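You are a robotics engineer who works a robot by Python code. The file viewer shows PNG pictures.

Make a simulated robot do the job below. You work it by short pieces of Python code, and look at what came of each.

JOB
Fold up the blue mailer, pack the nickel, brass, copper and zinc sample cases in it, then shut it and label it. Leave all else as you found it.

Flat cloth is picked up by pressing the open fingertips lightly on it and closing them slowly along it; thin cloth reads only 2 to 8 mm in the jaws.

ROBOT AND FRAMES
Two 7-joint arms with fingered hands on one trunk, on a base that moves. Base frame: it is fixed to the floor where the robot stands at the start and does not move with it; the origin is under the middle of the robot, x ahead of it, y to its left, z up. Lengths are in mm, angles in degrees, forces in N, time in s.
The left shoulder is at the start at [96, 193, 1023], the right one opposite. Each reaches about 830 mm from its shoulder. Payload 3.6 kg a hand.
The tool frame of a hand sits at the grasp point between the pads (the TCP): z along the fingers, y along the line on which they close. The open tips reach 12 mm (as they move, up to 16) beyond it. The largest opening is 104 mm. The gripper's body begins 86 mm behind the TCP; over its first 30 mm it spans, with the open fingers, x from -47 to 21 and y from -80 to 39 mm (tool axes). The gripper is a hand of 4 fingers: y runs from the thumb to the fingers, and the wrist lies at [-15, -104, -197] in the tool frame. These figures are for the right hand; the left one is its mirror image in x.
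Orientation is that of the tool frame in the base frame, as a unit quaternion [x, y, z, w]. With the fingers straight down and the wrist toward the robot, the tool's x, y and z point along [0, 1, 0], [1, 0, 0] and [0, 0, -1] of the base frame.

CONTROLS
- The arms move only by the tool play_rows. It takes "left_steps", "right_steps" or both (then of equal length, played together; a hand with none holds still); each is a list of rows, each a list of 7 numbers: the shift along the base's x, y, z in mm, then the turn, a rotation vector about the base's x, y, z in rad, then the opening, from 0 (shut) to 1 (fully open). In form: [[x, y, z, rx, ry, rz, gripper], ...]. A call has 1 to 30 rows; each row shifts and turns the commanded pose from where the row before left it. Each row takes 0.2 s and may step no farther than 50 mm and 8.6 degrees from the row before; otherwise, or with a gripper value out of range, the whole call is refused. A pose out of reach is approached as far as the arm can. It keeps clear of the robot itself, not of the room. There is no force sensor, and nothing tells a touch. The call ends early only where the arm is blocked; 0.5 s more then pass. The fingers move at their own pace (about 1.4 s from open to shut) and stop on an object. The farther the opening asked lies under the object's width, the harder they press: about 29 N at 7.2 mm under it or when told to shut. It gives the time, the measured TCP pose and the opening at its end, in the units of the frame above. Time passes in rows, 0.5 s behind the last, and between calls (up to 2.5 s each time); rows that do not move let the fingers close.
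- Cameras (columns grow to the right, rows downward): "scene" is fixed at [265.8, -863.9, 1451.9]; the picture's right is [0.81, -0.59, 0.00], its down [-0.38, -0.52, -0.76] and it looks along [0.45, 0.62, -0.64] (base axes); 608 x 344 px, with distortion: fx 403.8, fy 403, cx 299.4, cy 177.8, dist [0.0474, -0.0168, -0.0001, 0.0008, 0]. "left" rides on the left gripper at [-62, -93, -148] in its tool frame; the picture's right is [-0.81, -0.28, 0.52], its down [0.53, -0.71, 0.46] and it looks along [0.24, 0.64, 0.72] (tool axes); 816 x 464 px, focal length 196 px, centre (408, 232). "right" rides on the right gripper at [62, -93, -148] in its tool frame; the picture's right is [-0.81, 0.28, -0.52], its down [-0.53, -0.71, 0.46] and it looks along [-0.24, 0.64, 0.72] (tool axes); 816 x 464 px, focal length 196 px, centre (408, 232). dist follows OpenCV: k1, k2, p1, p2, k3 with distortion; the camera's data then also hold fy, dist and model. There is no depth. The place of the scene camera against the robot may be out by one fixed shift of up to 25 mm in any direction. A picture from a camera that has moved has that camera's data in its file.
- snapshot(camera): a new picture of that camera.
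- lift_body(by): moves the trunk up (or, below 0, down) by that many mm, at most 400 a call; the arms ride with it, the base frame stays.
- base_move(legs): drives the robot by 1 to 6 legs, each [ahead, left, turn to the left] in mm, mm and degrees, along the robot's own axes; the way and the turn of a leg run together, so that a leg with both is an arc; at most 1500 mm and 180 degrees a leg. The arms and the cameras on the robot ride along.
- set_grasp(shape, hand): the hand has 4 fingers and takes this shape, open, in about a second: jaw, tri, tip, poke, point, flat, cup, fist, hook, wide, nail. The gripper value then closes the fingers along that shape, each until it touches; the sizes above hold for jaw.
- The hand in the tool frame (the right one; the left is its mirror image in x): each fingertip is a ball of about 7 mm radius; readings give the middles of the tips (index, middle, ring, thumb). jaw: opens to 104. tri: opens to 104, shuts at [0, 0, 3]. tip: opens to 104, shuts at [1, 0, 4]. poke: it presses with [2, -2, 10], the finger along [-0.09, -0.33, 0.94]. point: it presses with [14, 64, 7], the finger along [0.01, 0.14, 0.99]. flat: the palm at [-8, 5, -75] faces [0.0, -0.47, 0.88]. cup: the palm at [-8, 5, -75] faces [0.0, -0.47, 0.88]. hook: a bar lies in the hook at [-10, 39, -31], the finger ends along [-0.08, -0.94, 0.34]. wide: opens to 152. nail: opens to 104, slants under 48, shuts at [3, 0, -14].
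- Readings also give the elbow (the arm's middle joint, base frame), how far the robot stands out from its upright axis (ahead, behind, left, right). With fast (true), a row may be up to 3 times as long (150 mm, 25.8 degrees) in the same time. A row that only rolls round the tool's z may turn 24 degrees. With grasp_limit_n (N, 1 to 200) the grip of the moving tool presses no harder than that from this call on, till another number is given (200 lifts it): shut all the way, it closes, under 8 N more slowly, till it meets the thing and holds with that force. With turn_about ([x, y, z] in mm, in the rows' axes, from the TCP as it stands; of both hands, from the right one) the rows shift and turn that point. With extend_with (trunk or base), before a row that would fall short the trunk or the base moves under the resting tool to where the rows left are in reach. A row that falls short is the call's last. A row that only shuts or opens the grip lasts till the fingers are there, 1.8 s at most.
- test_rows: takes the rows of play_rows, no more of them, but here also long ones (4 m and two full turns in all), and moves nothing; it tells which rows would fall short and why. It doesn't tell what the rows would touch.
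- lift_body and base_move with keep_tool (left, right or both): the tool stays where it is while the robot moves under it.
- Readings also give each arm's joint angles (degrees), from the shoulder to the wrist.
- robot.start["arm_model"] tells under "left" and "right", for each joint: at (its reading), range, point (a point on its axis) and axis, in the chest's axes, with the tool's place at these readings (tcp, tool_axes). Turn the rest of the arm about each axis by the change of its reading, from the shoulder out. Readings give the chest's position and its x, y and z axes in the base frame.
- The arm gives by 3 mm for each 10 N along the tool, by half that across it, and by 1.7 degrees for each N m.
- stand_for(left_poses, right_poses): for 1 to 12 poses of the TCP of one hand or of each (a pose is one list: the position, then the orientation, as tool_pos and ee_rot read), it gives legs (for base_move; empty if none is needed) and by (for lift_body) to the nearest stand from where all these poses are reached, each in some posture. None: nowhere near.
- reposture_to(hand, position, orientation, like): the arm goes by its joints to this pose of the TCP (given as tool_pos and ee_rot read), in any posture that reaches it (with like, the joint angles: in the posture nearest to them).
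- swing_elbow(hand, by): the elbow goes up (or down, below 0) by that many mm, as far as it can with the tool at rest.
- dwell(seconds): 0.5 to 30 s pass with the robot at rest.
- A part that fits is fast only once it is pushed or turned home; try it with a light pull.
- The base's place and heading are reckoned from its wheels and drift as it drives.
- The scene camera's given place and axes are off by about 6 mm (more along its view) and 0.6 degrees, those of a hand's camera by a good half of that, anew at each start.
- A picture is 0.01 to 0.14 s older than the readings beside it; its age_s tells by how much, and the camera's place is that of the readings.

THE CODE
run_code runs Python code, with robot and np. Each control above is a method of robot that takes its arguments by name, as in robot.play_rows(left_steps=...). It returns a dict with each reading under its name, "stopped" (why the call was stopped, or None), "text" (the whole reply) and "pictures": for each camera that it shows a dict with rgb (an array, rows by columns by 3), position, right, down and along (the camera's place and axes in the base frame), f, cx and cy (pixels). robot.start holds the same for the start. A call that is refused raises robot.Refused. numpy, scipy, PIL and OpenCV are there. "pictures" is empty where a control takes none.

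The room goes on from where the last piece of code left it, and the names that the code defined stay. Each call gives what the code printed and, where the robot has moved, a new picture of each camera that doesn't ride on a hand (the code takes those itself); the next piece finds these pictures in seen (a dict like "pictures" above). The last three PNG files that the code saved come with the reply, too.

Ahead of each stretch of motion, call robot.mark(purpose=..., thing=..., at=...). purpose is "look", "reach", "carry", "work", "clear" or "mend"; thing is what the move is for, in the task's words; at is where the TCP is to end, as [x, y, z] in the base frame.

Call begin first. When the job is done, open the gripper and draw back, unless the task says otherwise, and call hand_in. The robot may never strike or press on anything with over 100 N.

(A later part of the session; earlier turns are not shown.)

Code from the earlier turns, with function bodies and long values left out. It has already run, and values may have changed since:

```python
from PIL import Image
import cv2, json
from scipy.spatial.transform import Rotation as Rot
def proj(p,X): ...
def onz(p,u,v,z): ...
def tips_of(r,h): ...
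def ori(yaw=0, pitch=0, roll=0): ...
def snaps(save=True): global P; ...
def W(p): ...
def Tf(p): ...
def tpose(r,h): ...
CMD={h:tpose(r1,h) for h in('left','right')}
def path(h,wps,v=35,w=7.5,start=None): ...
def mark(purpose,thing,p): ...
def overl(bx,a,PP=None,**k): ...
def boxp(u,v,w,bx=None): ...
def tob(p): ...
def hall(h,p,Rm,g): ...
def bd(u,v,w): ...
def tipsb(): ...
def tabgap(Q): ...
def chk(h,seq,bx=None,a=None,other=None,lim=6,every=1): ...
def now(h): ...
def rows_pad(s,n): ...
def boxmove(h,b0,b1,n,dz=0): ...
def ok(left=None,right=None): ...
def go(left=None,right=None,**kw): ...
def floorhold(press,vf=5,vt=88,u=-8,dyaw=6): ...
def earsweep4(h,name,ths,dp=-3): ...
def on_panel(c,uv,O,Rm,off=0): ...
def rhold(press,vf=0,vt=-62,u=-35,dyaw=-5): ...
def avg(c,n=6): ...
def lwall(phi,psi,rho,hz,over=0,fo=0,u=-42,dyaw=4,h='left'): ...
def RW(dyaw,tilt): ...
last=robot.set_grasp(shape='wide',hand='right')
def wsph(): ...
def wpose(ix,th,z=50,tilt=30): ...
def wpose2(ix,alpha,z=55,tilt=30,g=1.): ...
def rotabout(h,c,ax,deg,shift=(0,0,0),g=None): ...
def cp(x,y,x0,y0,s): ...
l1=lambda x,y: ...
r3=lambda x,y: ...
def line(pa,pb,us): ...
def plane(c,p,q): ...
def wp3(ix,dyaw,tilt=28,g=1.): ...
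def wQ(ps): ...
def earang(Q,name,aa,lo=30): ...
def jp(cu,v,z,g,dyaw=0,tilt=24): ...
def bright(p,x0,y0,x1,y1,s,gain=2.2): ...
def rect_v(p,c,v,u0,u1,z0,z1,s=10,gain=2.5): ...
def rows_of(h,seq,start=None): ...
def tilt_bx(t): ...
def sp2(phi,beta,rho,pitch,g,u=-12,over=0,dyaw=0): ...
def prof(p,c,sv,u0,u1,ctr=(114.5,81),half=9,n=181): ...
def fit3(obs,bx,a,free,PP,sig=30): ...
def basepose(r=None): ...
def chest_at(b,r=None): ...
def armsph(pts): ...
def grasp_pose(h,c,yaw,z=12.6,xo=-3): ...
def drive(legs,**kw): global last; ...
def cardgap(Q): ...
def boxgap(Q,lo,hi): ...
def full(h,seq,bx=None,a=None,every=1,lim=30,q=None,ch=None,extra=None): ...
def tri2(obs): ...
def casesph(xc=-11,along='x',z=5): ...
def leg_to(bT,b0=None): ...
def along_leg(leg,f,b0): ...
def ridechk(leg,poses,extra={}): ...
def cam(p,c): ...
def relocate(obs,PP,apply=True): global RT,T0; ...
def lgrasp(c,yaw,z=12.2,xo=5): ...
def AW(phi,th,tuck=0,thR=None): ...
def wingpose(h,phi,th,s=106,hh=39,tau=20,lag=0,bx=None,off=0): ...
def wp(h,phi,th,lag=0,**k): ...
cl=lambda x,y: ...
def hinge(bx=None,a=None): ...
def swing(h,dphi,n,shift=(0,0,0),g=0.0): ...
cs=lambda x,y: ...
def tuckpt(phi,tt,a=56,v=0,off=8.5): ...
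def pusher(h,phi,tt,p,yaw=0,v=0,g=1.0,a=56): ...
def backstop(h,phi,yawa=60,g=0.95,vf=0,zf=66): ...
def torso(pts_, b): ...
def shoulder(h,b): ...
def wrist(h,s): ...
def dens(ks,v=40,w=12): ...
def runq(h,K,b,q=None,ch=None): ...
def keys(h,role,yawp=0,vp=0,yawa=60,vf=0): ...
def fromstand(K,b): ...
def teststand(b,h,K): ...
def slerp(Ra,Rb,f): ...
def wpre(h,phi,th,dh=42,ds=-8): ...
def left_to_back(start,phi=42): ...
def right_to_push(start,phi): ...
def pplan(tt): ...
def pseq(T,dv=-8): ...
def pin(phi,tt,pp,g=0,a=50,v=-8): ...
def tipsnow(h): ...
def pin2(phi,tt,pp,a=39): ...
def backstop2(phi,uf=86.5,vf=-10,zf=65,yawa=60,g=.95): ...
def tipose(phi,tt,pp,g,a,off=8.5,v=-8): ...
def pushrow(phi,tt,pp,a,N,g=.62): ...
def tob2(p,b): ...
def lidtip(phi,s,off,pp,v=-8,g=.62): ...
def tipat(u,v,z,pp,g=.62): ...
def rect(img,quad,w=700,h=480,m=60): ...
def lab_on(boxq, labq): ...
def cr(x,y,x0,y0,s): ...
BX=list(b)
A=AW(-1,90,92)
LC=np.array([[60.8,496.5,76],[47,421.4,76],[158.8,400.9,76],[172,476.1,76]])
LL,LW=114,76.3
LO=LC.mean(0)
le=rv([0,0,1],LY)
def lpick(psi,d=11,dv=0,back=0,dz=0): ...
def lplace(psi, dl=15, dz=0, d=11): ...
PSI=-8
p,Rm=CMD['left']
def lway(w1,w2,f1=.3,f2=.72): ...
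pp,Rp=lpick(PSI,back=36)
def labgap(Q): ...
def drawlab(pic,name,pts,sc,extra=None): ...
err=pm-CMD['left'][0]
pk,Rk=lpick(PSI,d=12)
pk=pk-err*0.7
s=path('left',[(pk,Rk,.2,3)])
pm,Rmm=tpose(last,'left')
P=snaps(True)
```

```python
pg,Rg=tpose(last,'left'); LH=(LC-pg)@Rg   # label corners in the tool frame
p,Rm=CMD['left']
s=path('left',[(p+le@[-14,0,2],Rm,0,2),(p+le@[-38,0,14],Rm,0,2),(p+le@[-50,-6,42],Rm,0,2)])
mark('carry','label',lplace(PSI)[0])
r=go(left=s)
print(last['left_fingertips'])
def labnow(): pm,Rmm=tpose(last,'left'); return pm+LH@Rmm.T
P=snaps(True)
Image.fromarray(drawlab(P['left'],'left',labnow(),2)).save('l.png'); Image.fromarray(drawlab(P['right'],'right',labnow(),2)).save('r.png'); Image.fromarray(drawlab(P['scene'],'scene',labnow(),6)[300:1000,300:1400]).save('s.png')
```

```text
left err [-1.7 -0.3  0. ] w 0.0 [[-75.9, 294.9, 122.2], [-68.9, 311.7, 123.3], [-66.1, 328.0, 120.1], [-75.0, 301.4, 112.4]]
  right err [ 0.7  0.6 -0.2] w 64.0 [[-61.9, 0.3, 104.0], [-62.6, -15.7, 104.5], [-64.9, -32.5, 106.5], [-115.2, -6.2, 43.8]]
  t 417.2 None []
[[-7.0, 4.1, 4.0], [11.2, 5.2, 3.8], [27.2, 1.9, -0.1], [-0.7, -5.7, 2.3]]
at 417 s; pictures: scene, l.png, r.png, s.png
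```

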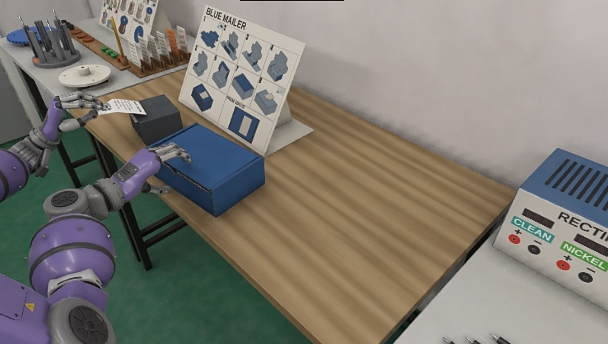

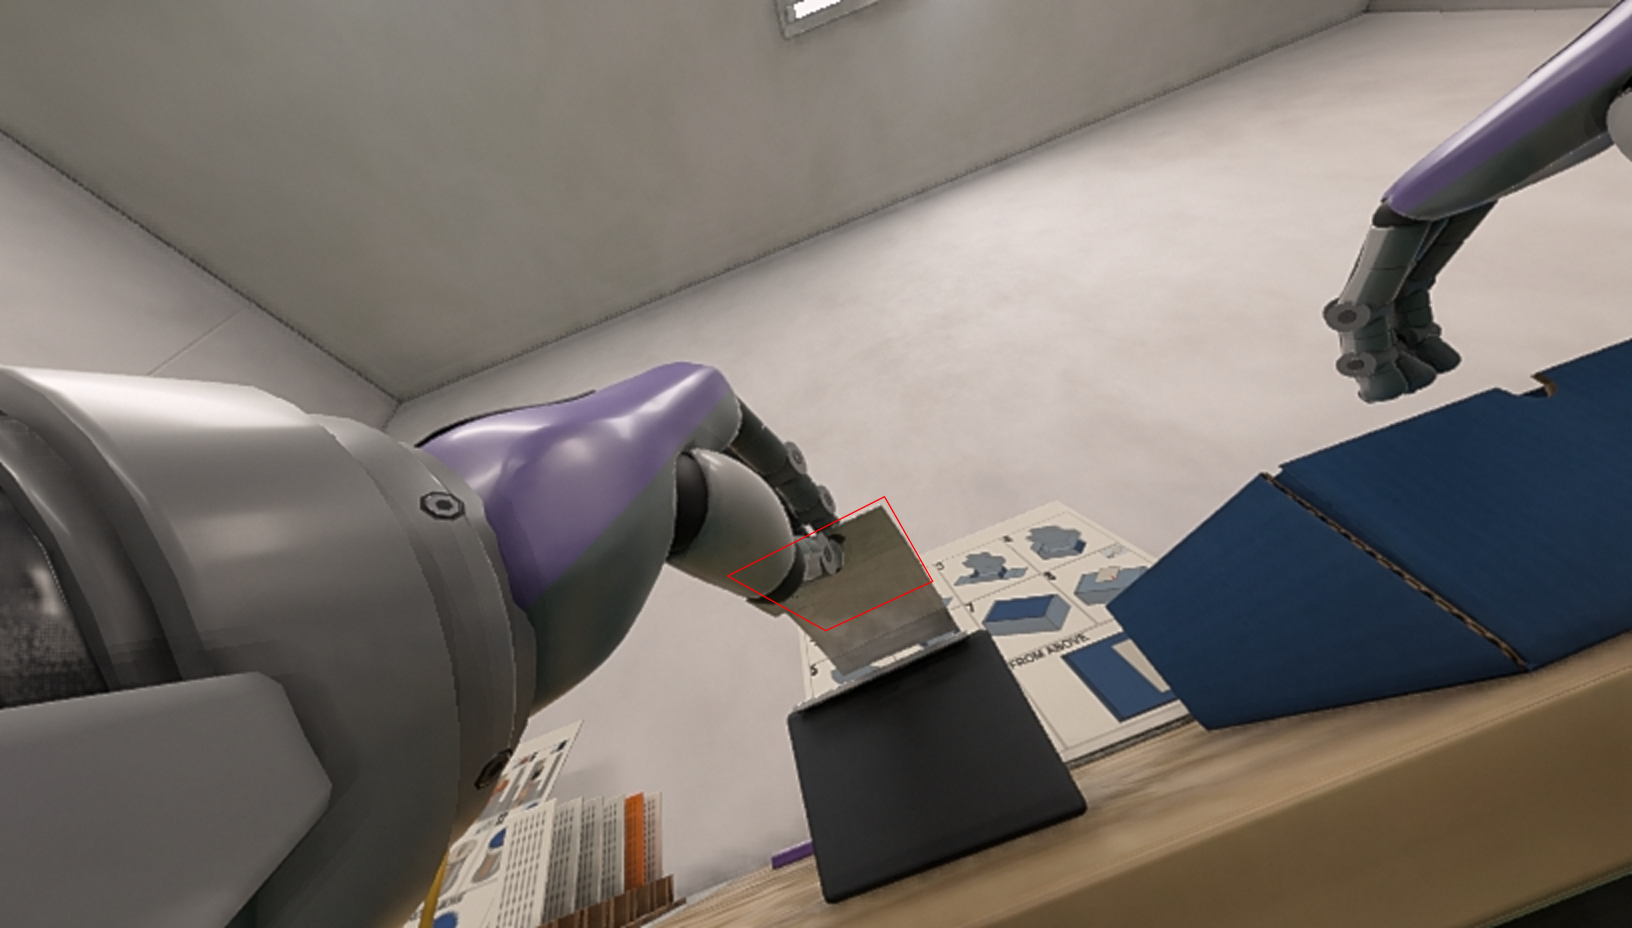

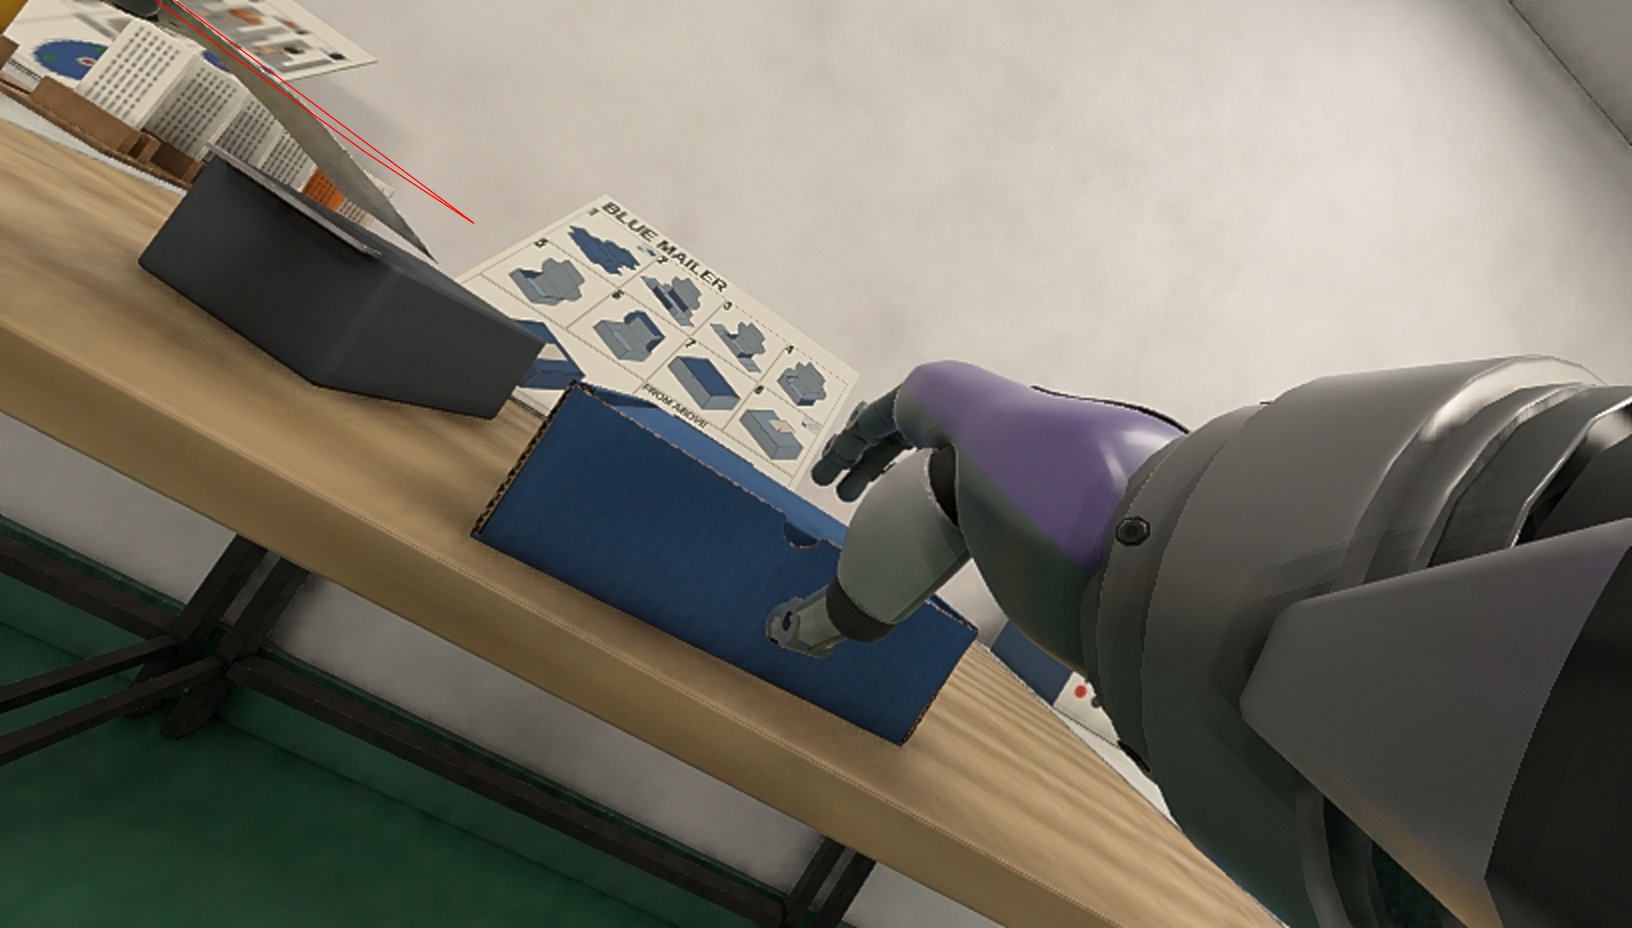

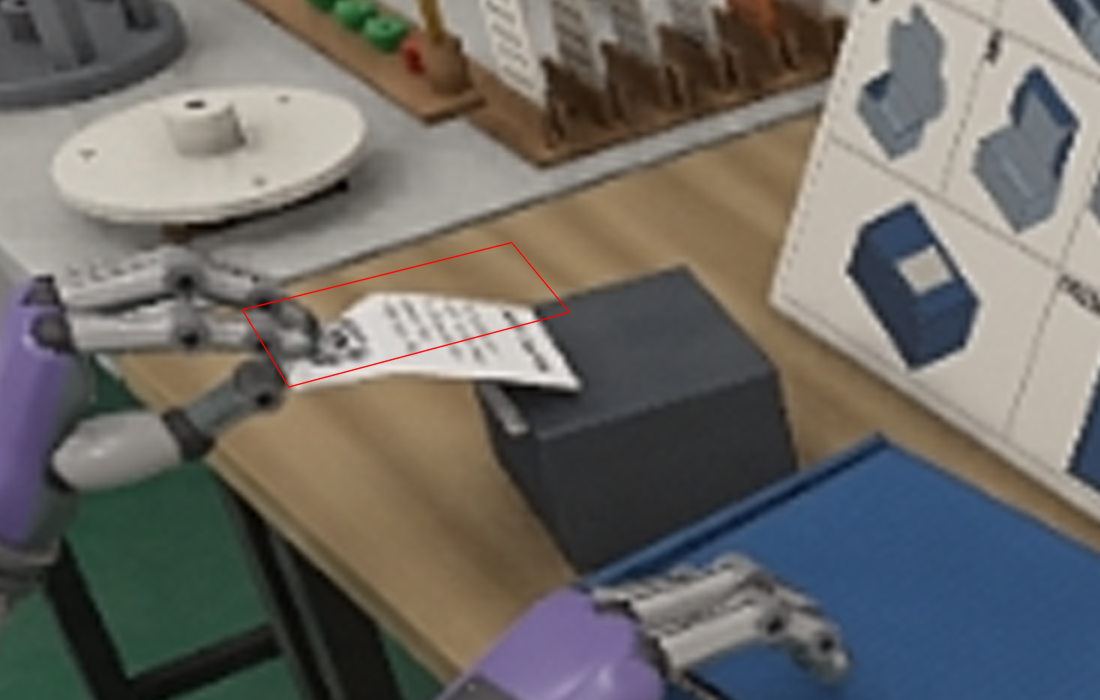

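```python
import inspect
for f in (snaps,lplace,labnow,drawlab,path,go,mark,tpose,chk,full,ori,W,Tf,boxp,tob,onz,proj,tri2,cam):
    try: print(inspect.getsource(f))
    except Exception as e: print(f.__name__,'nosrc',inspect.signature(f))
P=snaps(True)
print(type(P), P.keys() if isinstance(P,dict) else None)
print(LH, LL, LW)
```

```text
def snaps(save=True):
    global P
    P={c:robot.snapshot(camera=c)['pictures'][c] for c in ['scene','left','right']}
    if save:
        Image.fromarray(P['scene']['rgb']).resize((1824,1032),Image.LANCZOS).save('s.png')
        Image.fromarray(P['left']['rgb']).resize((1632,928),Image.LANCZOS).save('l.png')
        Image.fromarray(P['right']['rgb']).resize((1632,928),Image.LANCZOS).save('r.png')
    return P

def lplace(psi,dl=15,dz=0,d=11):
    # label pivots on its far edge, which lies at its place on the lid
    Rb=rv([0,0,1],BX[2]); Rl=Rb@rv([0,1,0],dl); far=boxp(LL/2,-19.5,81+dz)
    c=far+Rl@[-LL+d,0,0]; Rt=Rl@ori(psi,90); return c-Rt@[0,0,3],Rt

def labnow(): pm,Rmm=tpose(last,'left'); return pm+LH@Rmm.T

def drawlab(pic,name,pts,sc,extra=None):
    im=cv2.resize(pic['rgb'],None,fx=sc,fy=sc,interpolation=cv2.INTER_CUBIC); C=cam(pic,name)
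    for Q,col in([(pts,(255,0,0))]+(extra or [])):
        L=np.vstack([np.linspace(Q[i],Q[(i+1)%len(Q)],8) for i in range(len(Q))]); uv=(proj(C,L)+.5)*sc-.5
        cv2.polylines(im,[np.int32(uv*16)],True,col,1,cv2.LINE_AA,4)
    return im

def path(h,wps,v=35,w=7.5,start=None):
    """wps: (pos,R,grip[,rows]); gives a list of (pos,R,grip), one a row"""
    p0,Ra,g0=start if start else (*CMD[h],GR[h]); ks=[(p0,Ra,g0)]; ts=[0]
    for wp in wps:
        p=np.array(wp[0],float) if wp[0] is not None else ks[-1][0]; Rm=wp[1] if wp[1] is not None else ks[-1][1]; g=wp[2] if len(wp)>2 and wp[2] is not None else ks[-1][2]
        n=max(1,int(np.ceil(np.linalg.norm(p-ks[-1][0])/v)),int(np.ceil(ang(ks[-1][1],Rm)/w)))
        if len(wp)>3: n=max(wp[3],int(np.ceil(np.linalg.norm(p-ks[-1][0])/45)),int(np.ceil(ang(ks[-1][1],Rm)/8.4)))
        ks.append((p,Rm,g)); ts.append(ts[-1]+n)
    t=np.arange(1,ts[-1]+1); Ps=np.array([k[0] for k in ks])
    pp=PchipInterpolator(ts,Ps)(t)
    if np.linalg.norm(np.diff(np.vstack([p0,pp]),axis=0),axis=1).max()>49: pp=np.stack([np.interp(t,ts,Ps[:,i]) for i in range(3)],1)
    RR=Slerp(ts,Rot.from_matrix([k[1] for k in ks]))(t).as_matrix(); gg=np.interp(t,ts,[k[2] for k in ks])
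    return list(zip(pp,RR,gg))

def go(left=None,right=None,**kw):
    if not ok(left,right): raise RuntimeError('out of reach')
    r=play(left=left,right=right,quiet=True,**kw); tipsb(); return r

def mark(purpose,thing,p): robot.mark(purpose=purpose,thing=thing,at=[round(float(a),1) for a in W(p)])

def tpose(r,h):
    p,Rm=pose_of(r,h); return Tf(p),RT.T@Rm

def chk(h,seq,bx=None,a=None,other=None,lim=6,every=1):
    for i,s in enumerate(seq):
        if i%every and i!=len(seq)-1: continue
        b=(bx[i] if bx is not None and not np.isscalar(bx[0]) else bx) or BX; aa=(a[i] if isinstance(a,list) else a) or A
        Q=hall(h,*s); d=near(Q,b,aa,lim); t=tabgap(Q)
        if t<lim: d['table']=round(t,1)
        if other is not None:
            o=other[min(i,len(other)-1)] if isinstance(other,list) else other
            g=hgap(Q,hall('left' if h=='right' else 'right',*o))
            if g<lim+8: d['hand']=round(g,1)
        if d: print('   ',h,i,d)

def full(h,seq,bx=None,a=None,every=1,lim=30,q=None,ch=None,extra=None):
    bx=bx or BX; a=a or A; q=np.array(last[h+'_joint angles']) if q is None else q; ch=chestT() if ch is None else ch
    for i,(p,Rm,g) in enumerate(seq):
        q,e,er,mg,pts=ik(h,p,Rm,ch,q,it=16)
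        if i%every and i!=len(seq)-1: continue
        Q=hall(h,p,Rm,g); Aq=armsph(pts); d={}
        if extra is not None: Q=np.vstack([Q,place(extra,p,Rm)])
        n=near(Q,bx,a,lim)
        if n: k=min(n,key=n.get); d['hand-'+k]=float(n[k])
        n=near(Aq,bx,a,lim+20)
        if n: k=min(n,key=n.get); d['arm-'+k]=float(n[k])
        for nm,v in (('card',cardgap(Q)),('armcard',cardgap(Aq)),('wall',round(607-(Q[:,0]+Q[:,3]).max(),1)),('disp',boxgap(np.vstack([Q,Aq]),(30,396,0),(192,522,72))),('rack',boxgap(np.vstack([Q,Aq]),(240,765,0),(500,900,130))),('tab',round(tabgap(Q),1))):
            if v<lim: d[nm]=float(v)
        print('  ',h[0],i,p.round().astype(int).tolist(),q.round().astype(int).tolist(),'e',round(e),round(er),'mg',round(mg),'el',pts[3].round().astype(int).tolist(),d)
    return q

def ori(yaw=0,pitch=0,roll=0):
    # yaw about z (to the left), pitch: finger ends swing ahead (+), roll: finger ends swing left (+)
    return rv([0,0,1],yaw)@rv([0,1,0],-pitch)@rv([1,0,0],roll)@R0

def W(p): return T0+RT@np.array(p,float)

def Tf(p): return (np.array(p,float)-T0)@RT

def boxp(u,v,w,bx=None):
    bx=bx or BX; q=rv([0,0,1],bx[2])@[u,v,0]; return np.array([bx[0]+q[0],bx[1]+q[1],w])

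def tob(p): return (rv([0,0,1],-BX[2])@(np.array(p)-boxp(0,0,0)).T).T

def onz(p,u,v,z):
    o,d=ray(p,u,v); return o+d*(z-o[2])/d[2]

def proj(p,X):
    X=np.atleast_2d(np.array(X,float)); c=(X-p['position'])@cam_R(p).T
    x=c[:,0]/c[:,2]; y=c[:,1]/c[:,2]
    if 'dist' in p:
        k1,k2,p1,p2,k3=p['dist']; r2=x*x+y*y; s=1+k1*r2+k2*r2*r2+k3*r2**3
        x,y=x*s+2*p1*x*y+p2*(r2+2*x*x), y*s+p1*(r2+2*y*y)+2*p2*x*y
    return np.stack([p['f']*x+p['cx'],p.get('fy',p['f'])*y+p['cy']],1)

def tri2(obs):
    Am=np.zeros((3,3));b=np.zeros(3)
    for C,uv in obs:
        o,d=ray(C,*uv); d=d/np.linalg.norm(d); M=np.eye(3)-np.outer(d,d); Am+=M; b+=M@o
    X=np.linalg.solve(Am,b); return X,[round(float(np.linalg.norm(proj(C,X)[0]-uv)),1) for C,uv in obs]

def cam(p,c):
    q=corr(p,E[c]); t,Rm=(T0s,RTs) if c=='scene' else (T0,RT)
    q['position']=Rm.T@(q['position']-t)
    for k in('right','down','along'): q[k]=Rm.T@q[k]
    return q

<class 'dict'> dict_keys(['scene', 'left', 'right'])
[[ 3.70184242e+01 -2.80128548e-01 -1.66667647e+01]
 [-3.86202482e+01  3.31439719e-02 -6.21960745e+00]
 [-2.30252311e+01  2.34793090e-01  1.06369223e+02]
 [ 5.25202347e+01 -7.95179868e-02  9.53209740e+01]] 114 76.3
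at 417 s; pictures: s.png, l.png, r.png
```

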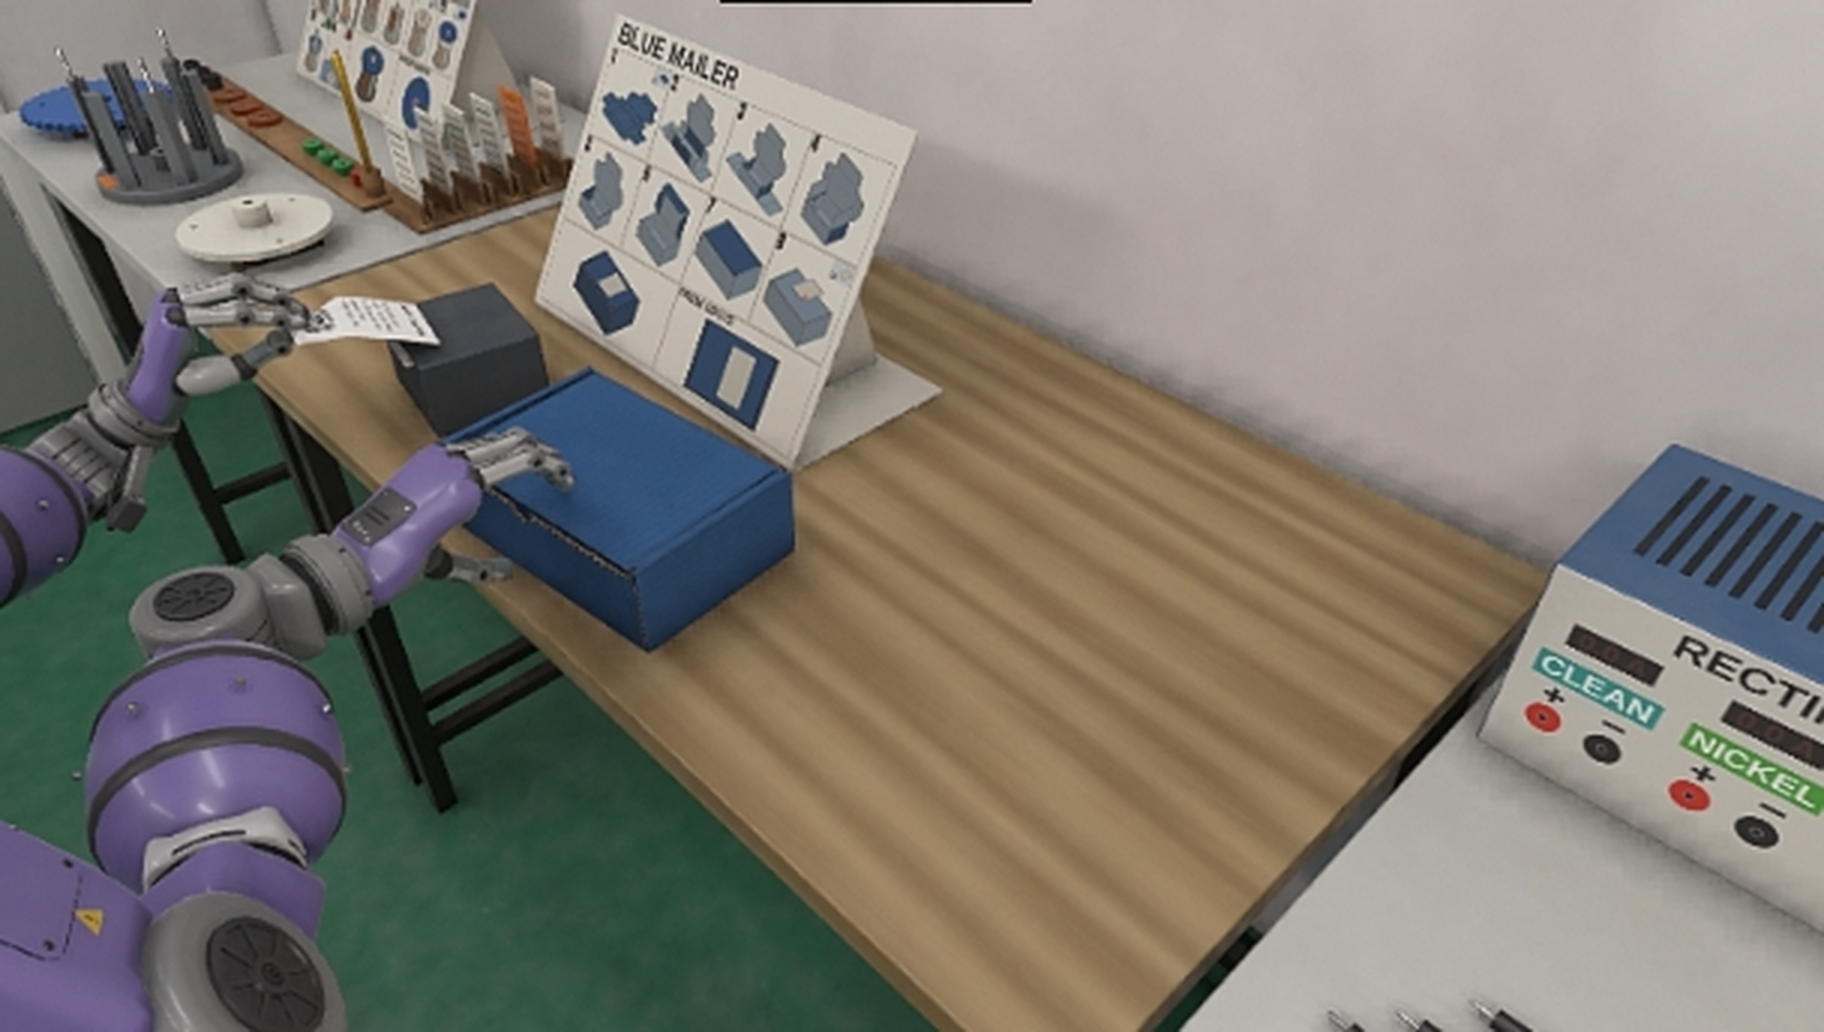

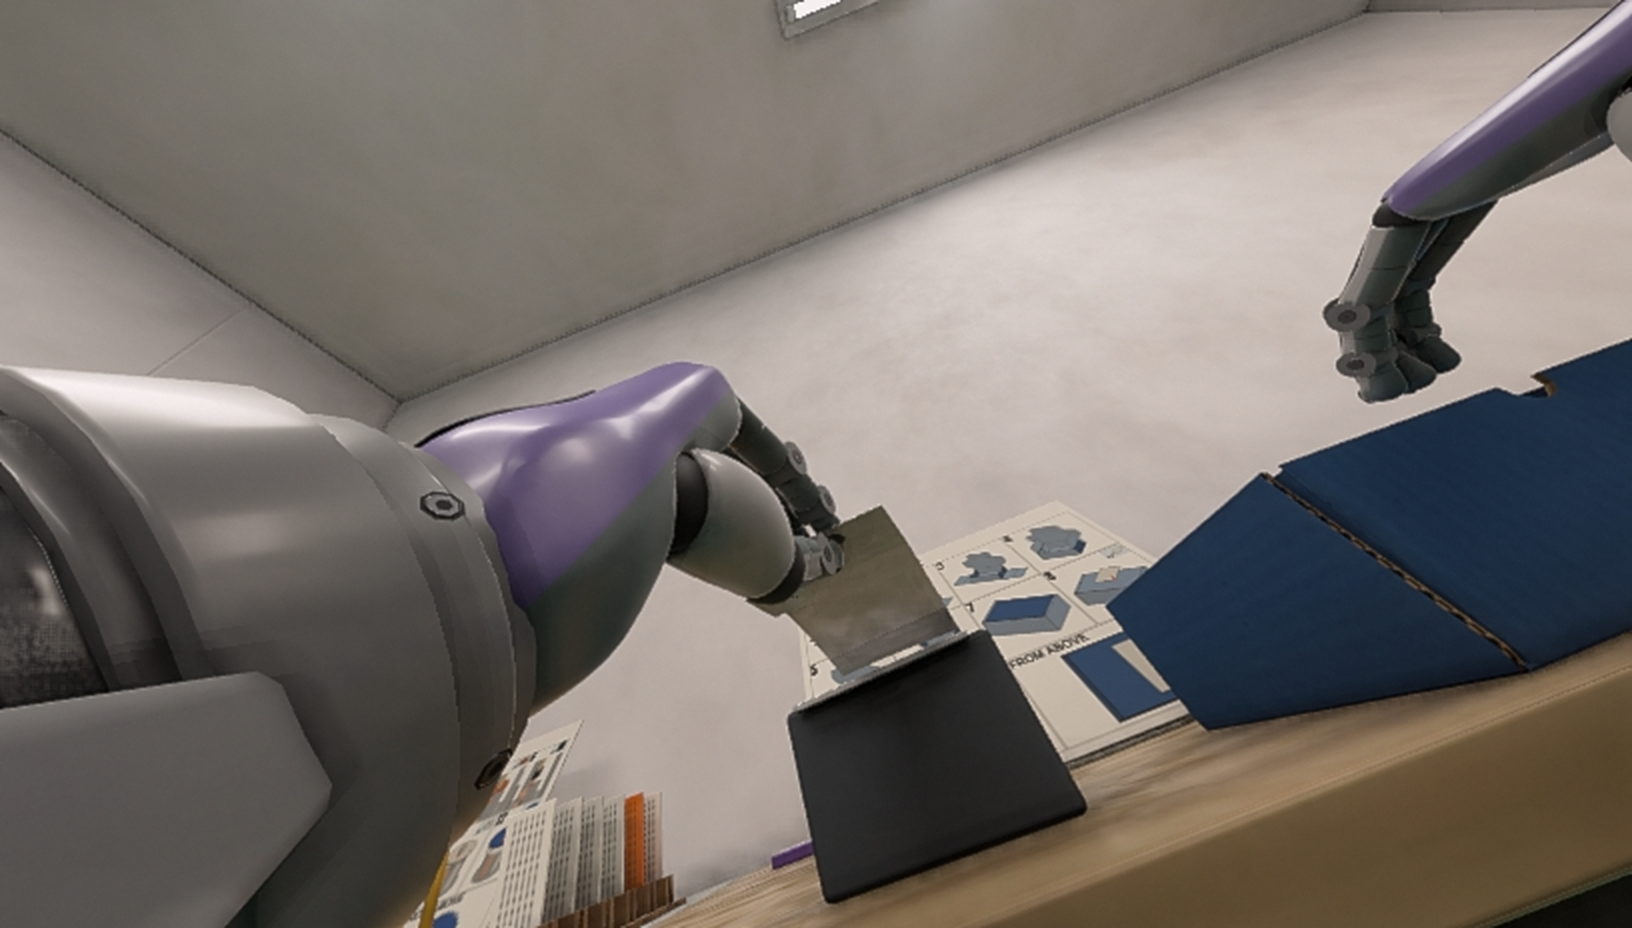

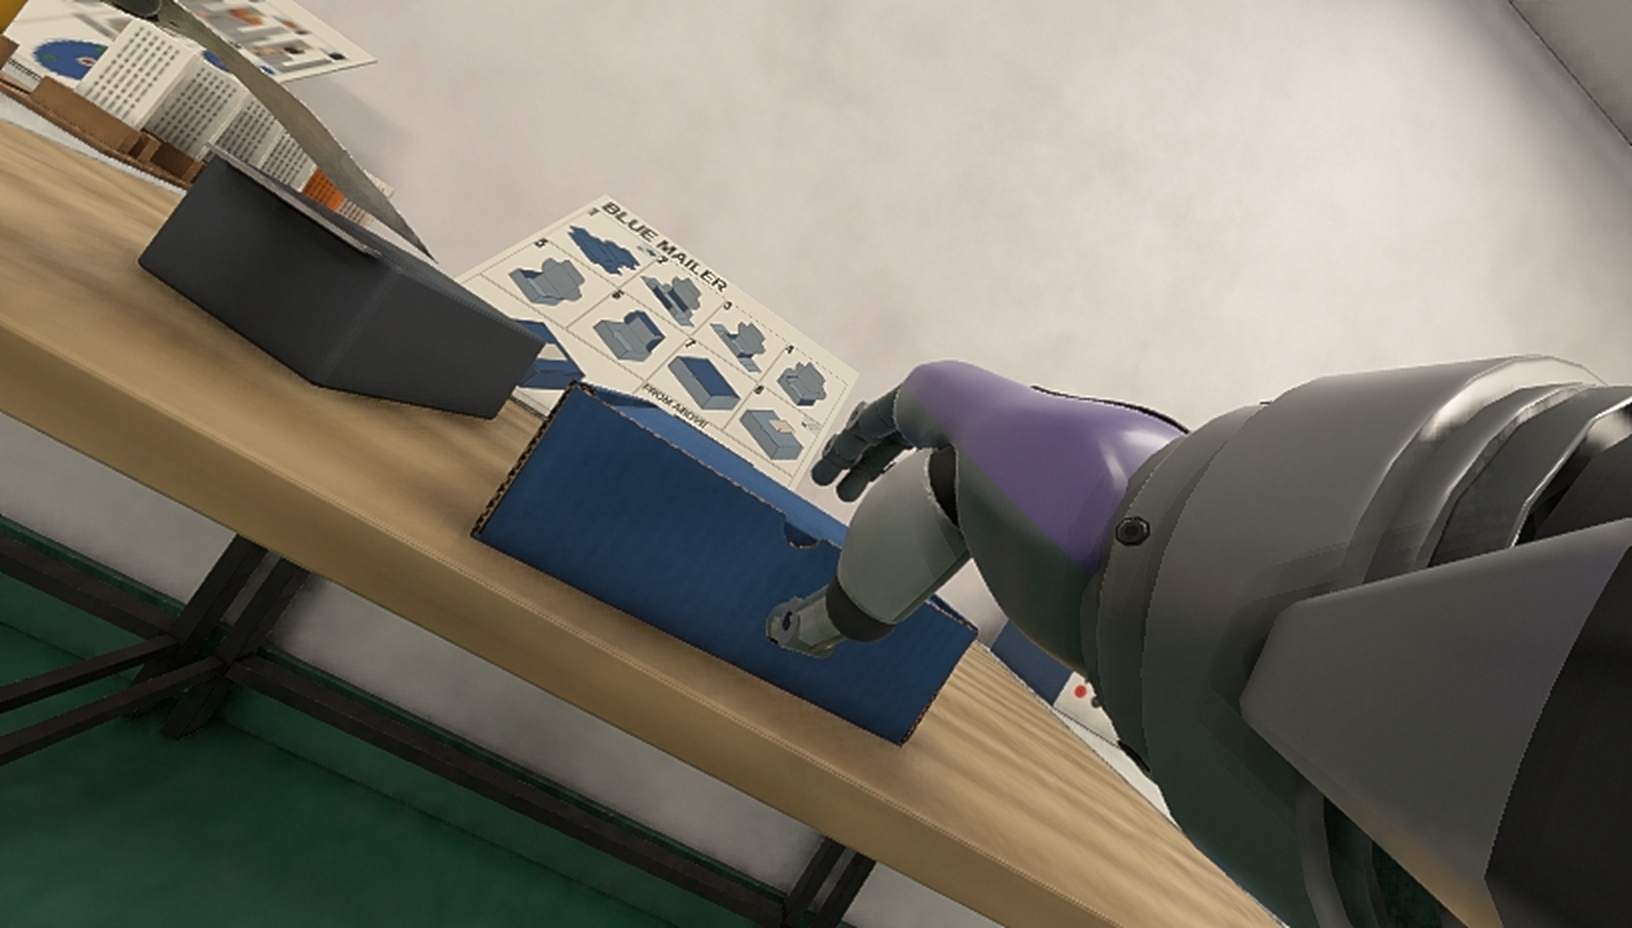

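```python
a=P['scene']['rgb'][88:128,88:156]; Image.fromarray(a).resize((68*20,40*20),Image.BICUBIC).save('a.png')
a=P['left']['rgb'][235:365,360:510].astype(float); a=np.clip(a*1.5,0,255).astype(np.uint8); Image.fromarray(a).resize((150*8,130*8),Image.BICUBIC).save('b.png')
a=P['right']['rgb'][0:150,50:240].astype(float); a=np.clip(a*1.3,0,255).astype(np.uint8); Image.fromarray(a).resize((190*7,150*7),Image.BICUBIC).save('c.png')
print(labnow().round(1)); print(tpose(last,'left'))
```

```text
[[  8.  499.9 118. ]
 [ -5.4 424.8 118.1]
 [106.5 404.8 117.7]
 [119.3 480.1 117.7]]
(array([ 12.4205318 , 459.57527673, 118.1       ]), array([[ 0.30894641,  0.00416757,  0.95107032],
       [ 0.95107591, -0.00408087, -0.30893035],
       [ 0.00259371,  0.99998299, -0.00522444]]))
at 417 s; pictures: a.png, b.png, c.png
```

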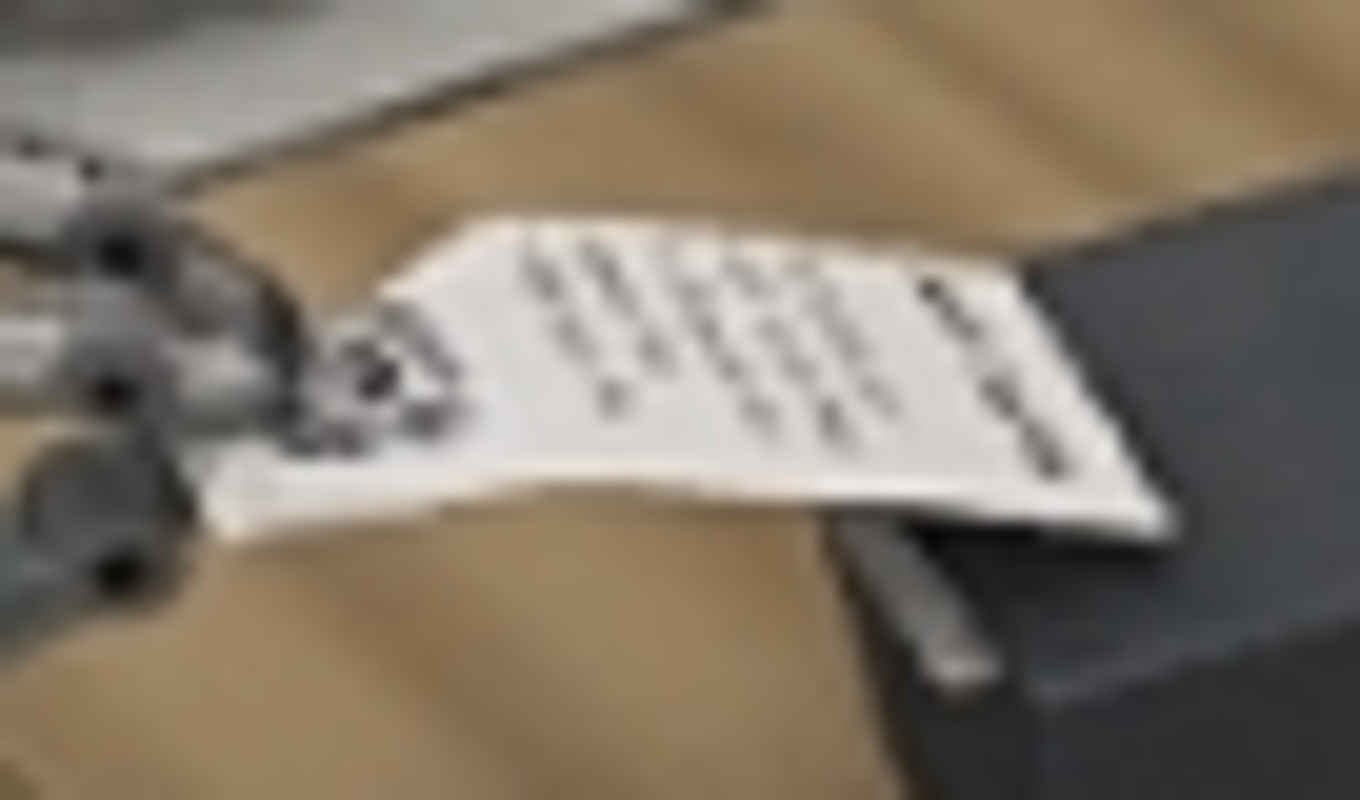

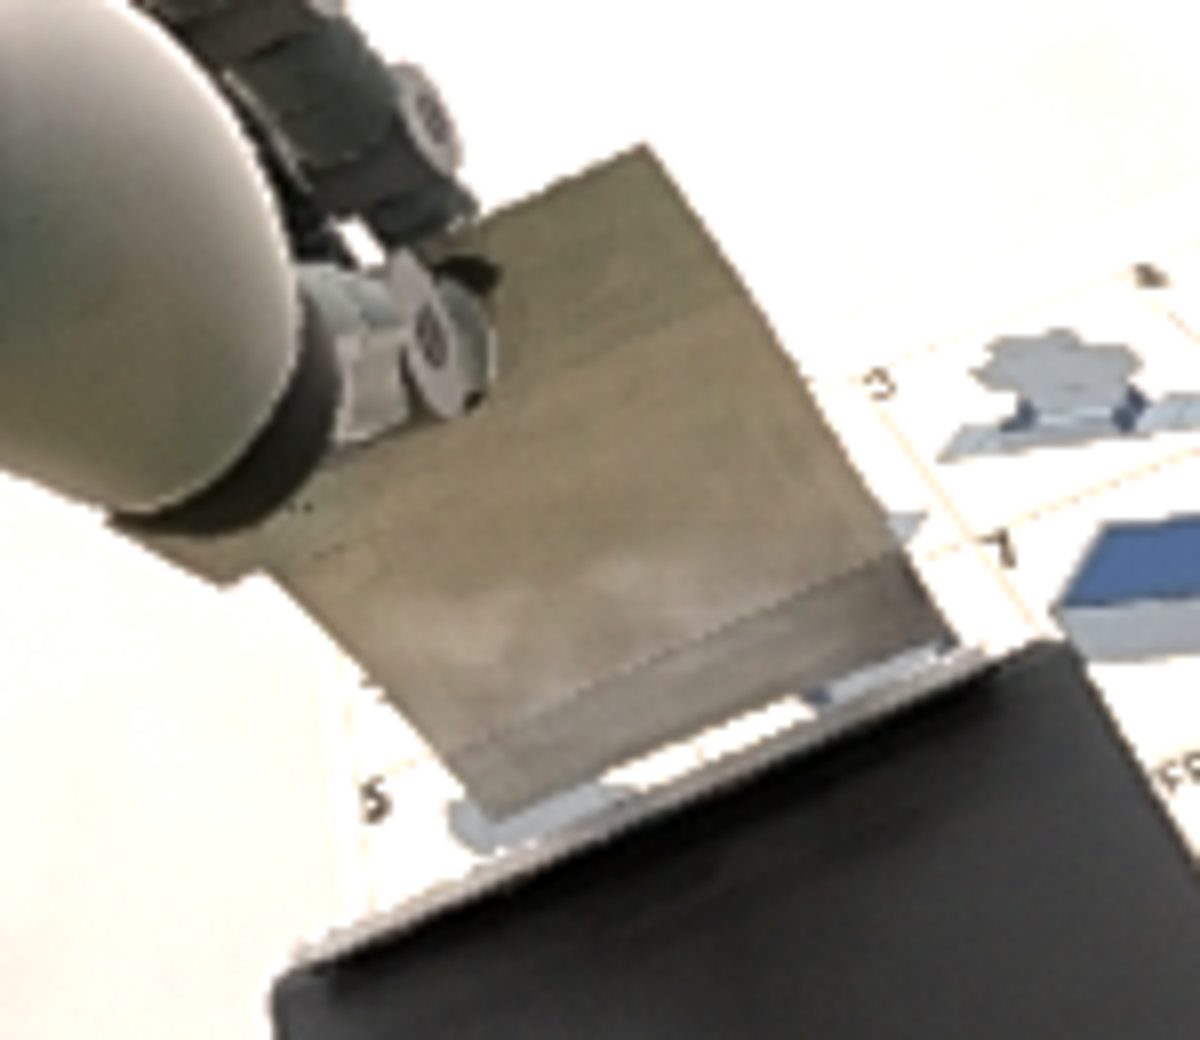

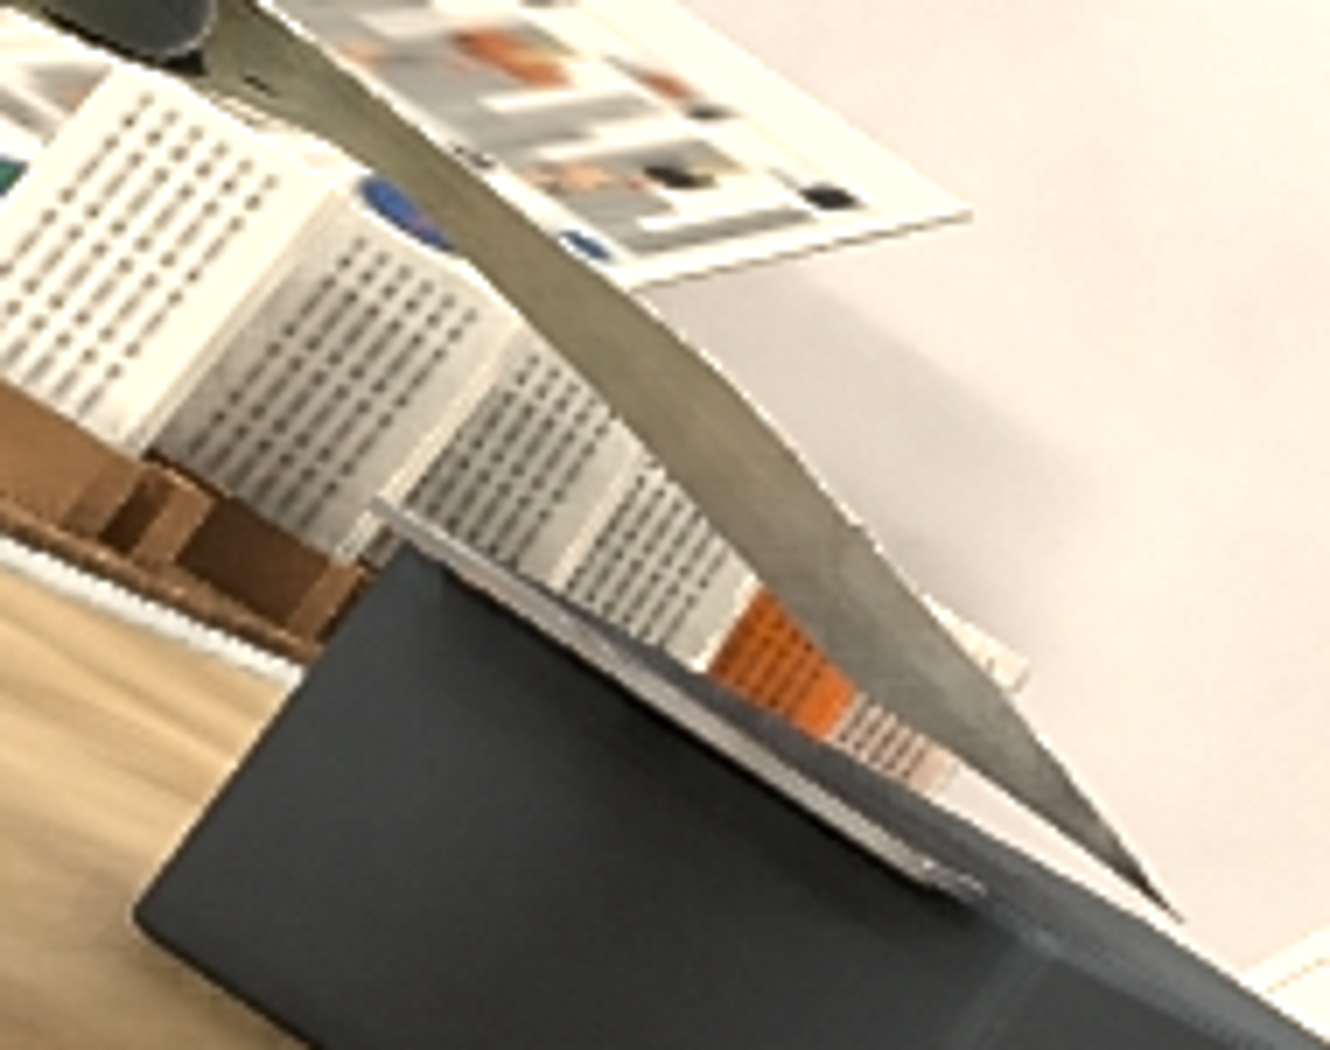

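```python
Cs,Cl,Cr=[cam(P[c],c) for c in('scene','left','right')]
sa=lambda x,y:cr(x,y,88,88,20); lb=lambda x,y:cr(x,y,360,235,8); rc=lambda x,y:cr(x,y,50,0,7)
FR=tri2([(Cs,sa(1178,535)),(Cl,lb(957,637)),(Cr,rc(1182,918))]); print('FR',FR)
print('FR sl',tri2([(Cs,sa(1178,535)),(Cl,lb(957,637))]),'lr',tri2([(Cl,lb(957,637)),(Cr,rc(1182,918))]))
FL=tri2([(Cs,sa(1012,265)),(Cl,lb(492,822))]); print('FL',FL, rc(860,695), proj(Cr,FL[0]))
NR=tri2([(Cs,sa(228,543)),(Cl,lb(645,143))]); print('NR',NR)
print(np.linalg.norm(FR[0]-FL[0]),np.linalg.norm(FR[0]-NR[0]), np.degrees(np.arctan2(*(FL[0]-FR[0])[[0,1]])), np.degrees(np.arctan2(*(FR[0]-NR[0])[[1,0]])))
print('bendL',tri2([(Cs,sa(480,215)),(Cl,lb(290,590))]),'bendR',tri2([(Cs,sa(570,483)),(Cl,lb(790,350))]))
for uv in [(105,520),(222,587),(265,573)]:
    print(uv,[onz(Cl,*lb(*uv),z).round(1) for z in(118,112,106)])
print({k:v for k,v in last.items() if 'left' in k})
overl(BX,A)
```

```text
FR (array([101.69427921, 403.7656705 ,  85.52619043]), [1.1, 0.9, 2.1])
FR sl (array([101.88586473, 403.84734923,  84.21188117]), [0.6, 1.7]) lr (array([102.64710718, 404.81928335,  86.77478998]), [1.0, 0.9])
FL (array([118.18018927, 476.9010306 ,  87.84322301]), [0.5, 1.1]) [172.42857143  98.85714286] [[169.98131602  98.31722264]]
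NR (array([ -3.05290722, 426.84395986, 115.05055852]), [0.4, 1.2])
75.0062315327093 111.24868006562808 12.703090173526812 -12.425108631958265
bendL (array([ 58.07965572, 487.5972931 , 111.19832844]), [0.7, 1.4]) bendR (array([ 36.57251738, 418.50423347, 108.33798332]), [0.9, 2.3])
(105, 520) [array([ 36.4, 502.5, 118. ]), array([ 24. , 498.6, 112. ]), array([ 11.5, 494.7, 106. ])]
(222, 587) [array([ 68.9, 498.1, 118. ]), array([ 54.2, 494.5, 112. ]), array([ 39.6, 490.9, 106. ])]
(265, 573) [array([ 69.8, 492. , 118. ]), array([ 55.1, 488.8, 112. ]), array([ 40.4, 485.6, 106. ])]
{'left_tool_pos': [389.4, 168.6, 917.5], 'left_ee_rot': [0.54, 0.459, 0.458, 0.536], 'left_gripper_width': 0.0, 'left_shape': 'jaw', 'left_fingertips': [[-7.0, 4.1, 4.0], [11.2, 5.2, 3.8], [27.2, 1.9, -0.1], [-0.7, -5.7, 2.3]], 'left_joint angles': [13.7, -0.5, 51.2, 81.6, -38.7, 76.1, 59.6], 'left_elbow': [27.4, 5.5, 912.9], "left joints allow a turn about the tool's z of": [230.0, -10.0], 'trunk travel left (down, up)': [-453.0, 83.0]}
at 417 s; pictures: s.png, l.png, r.png
```

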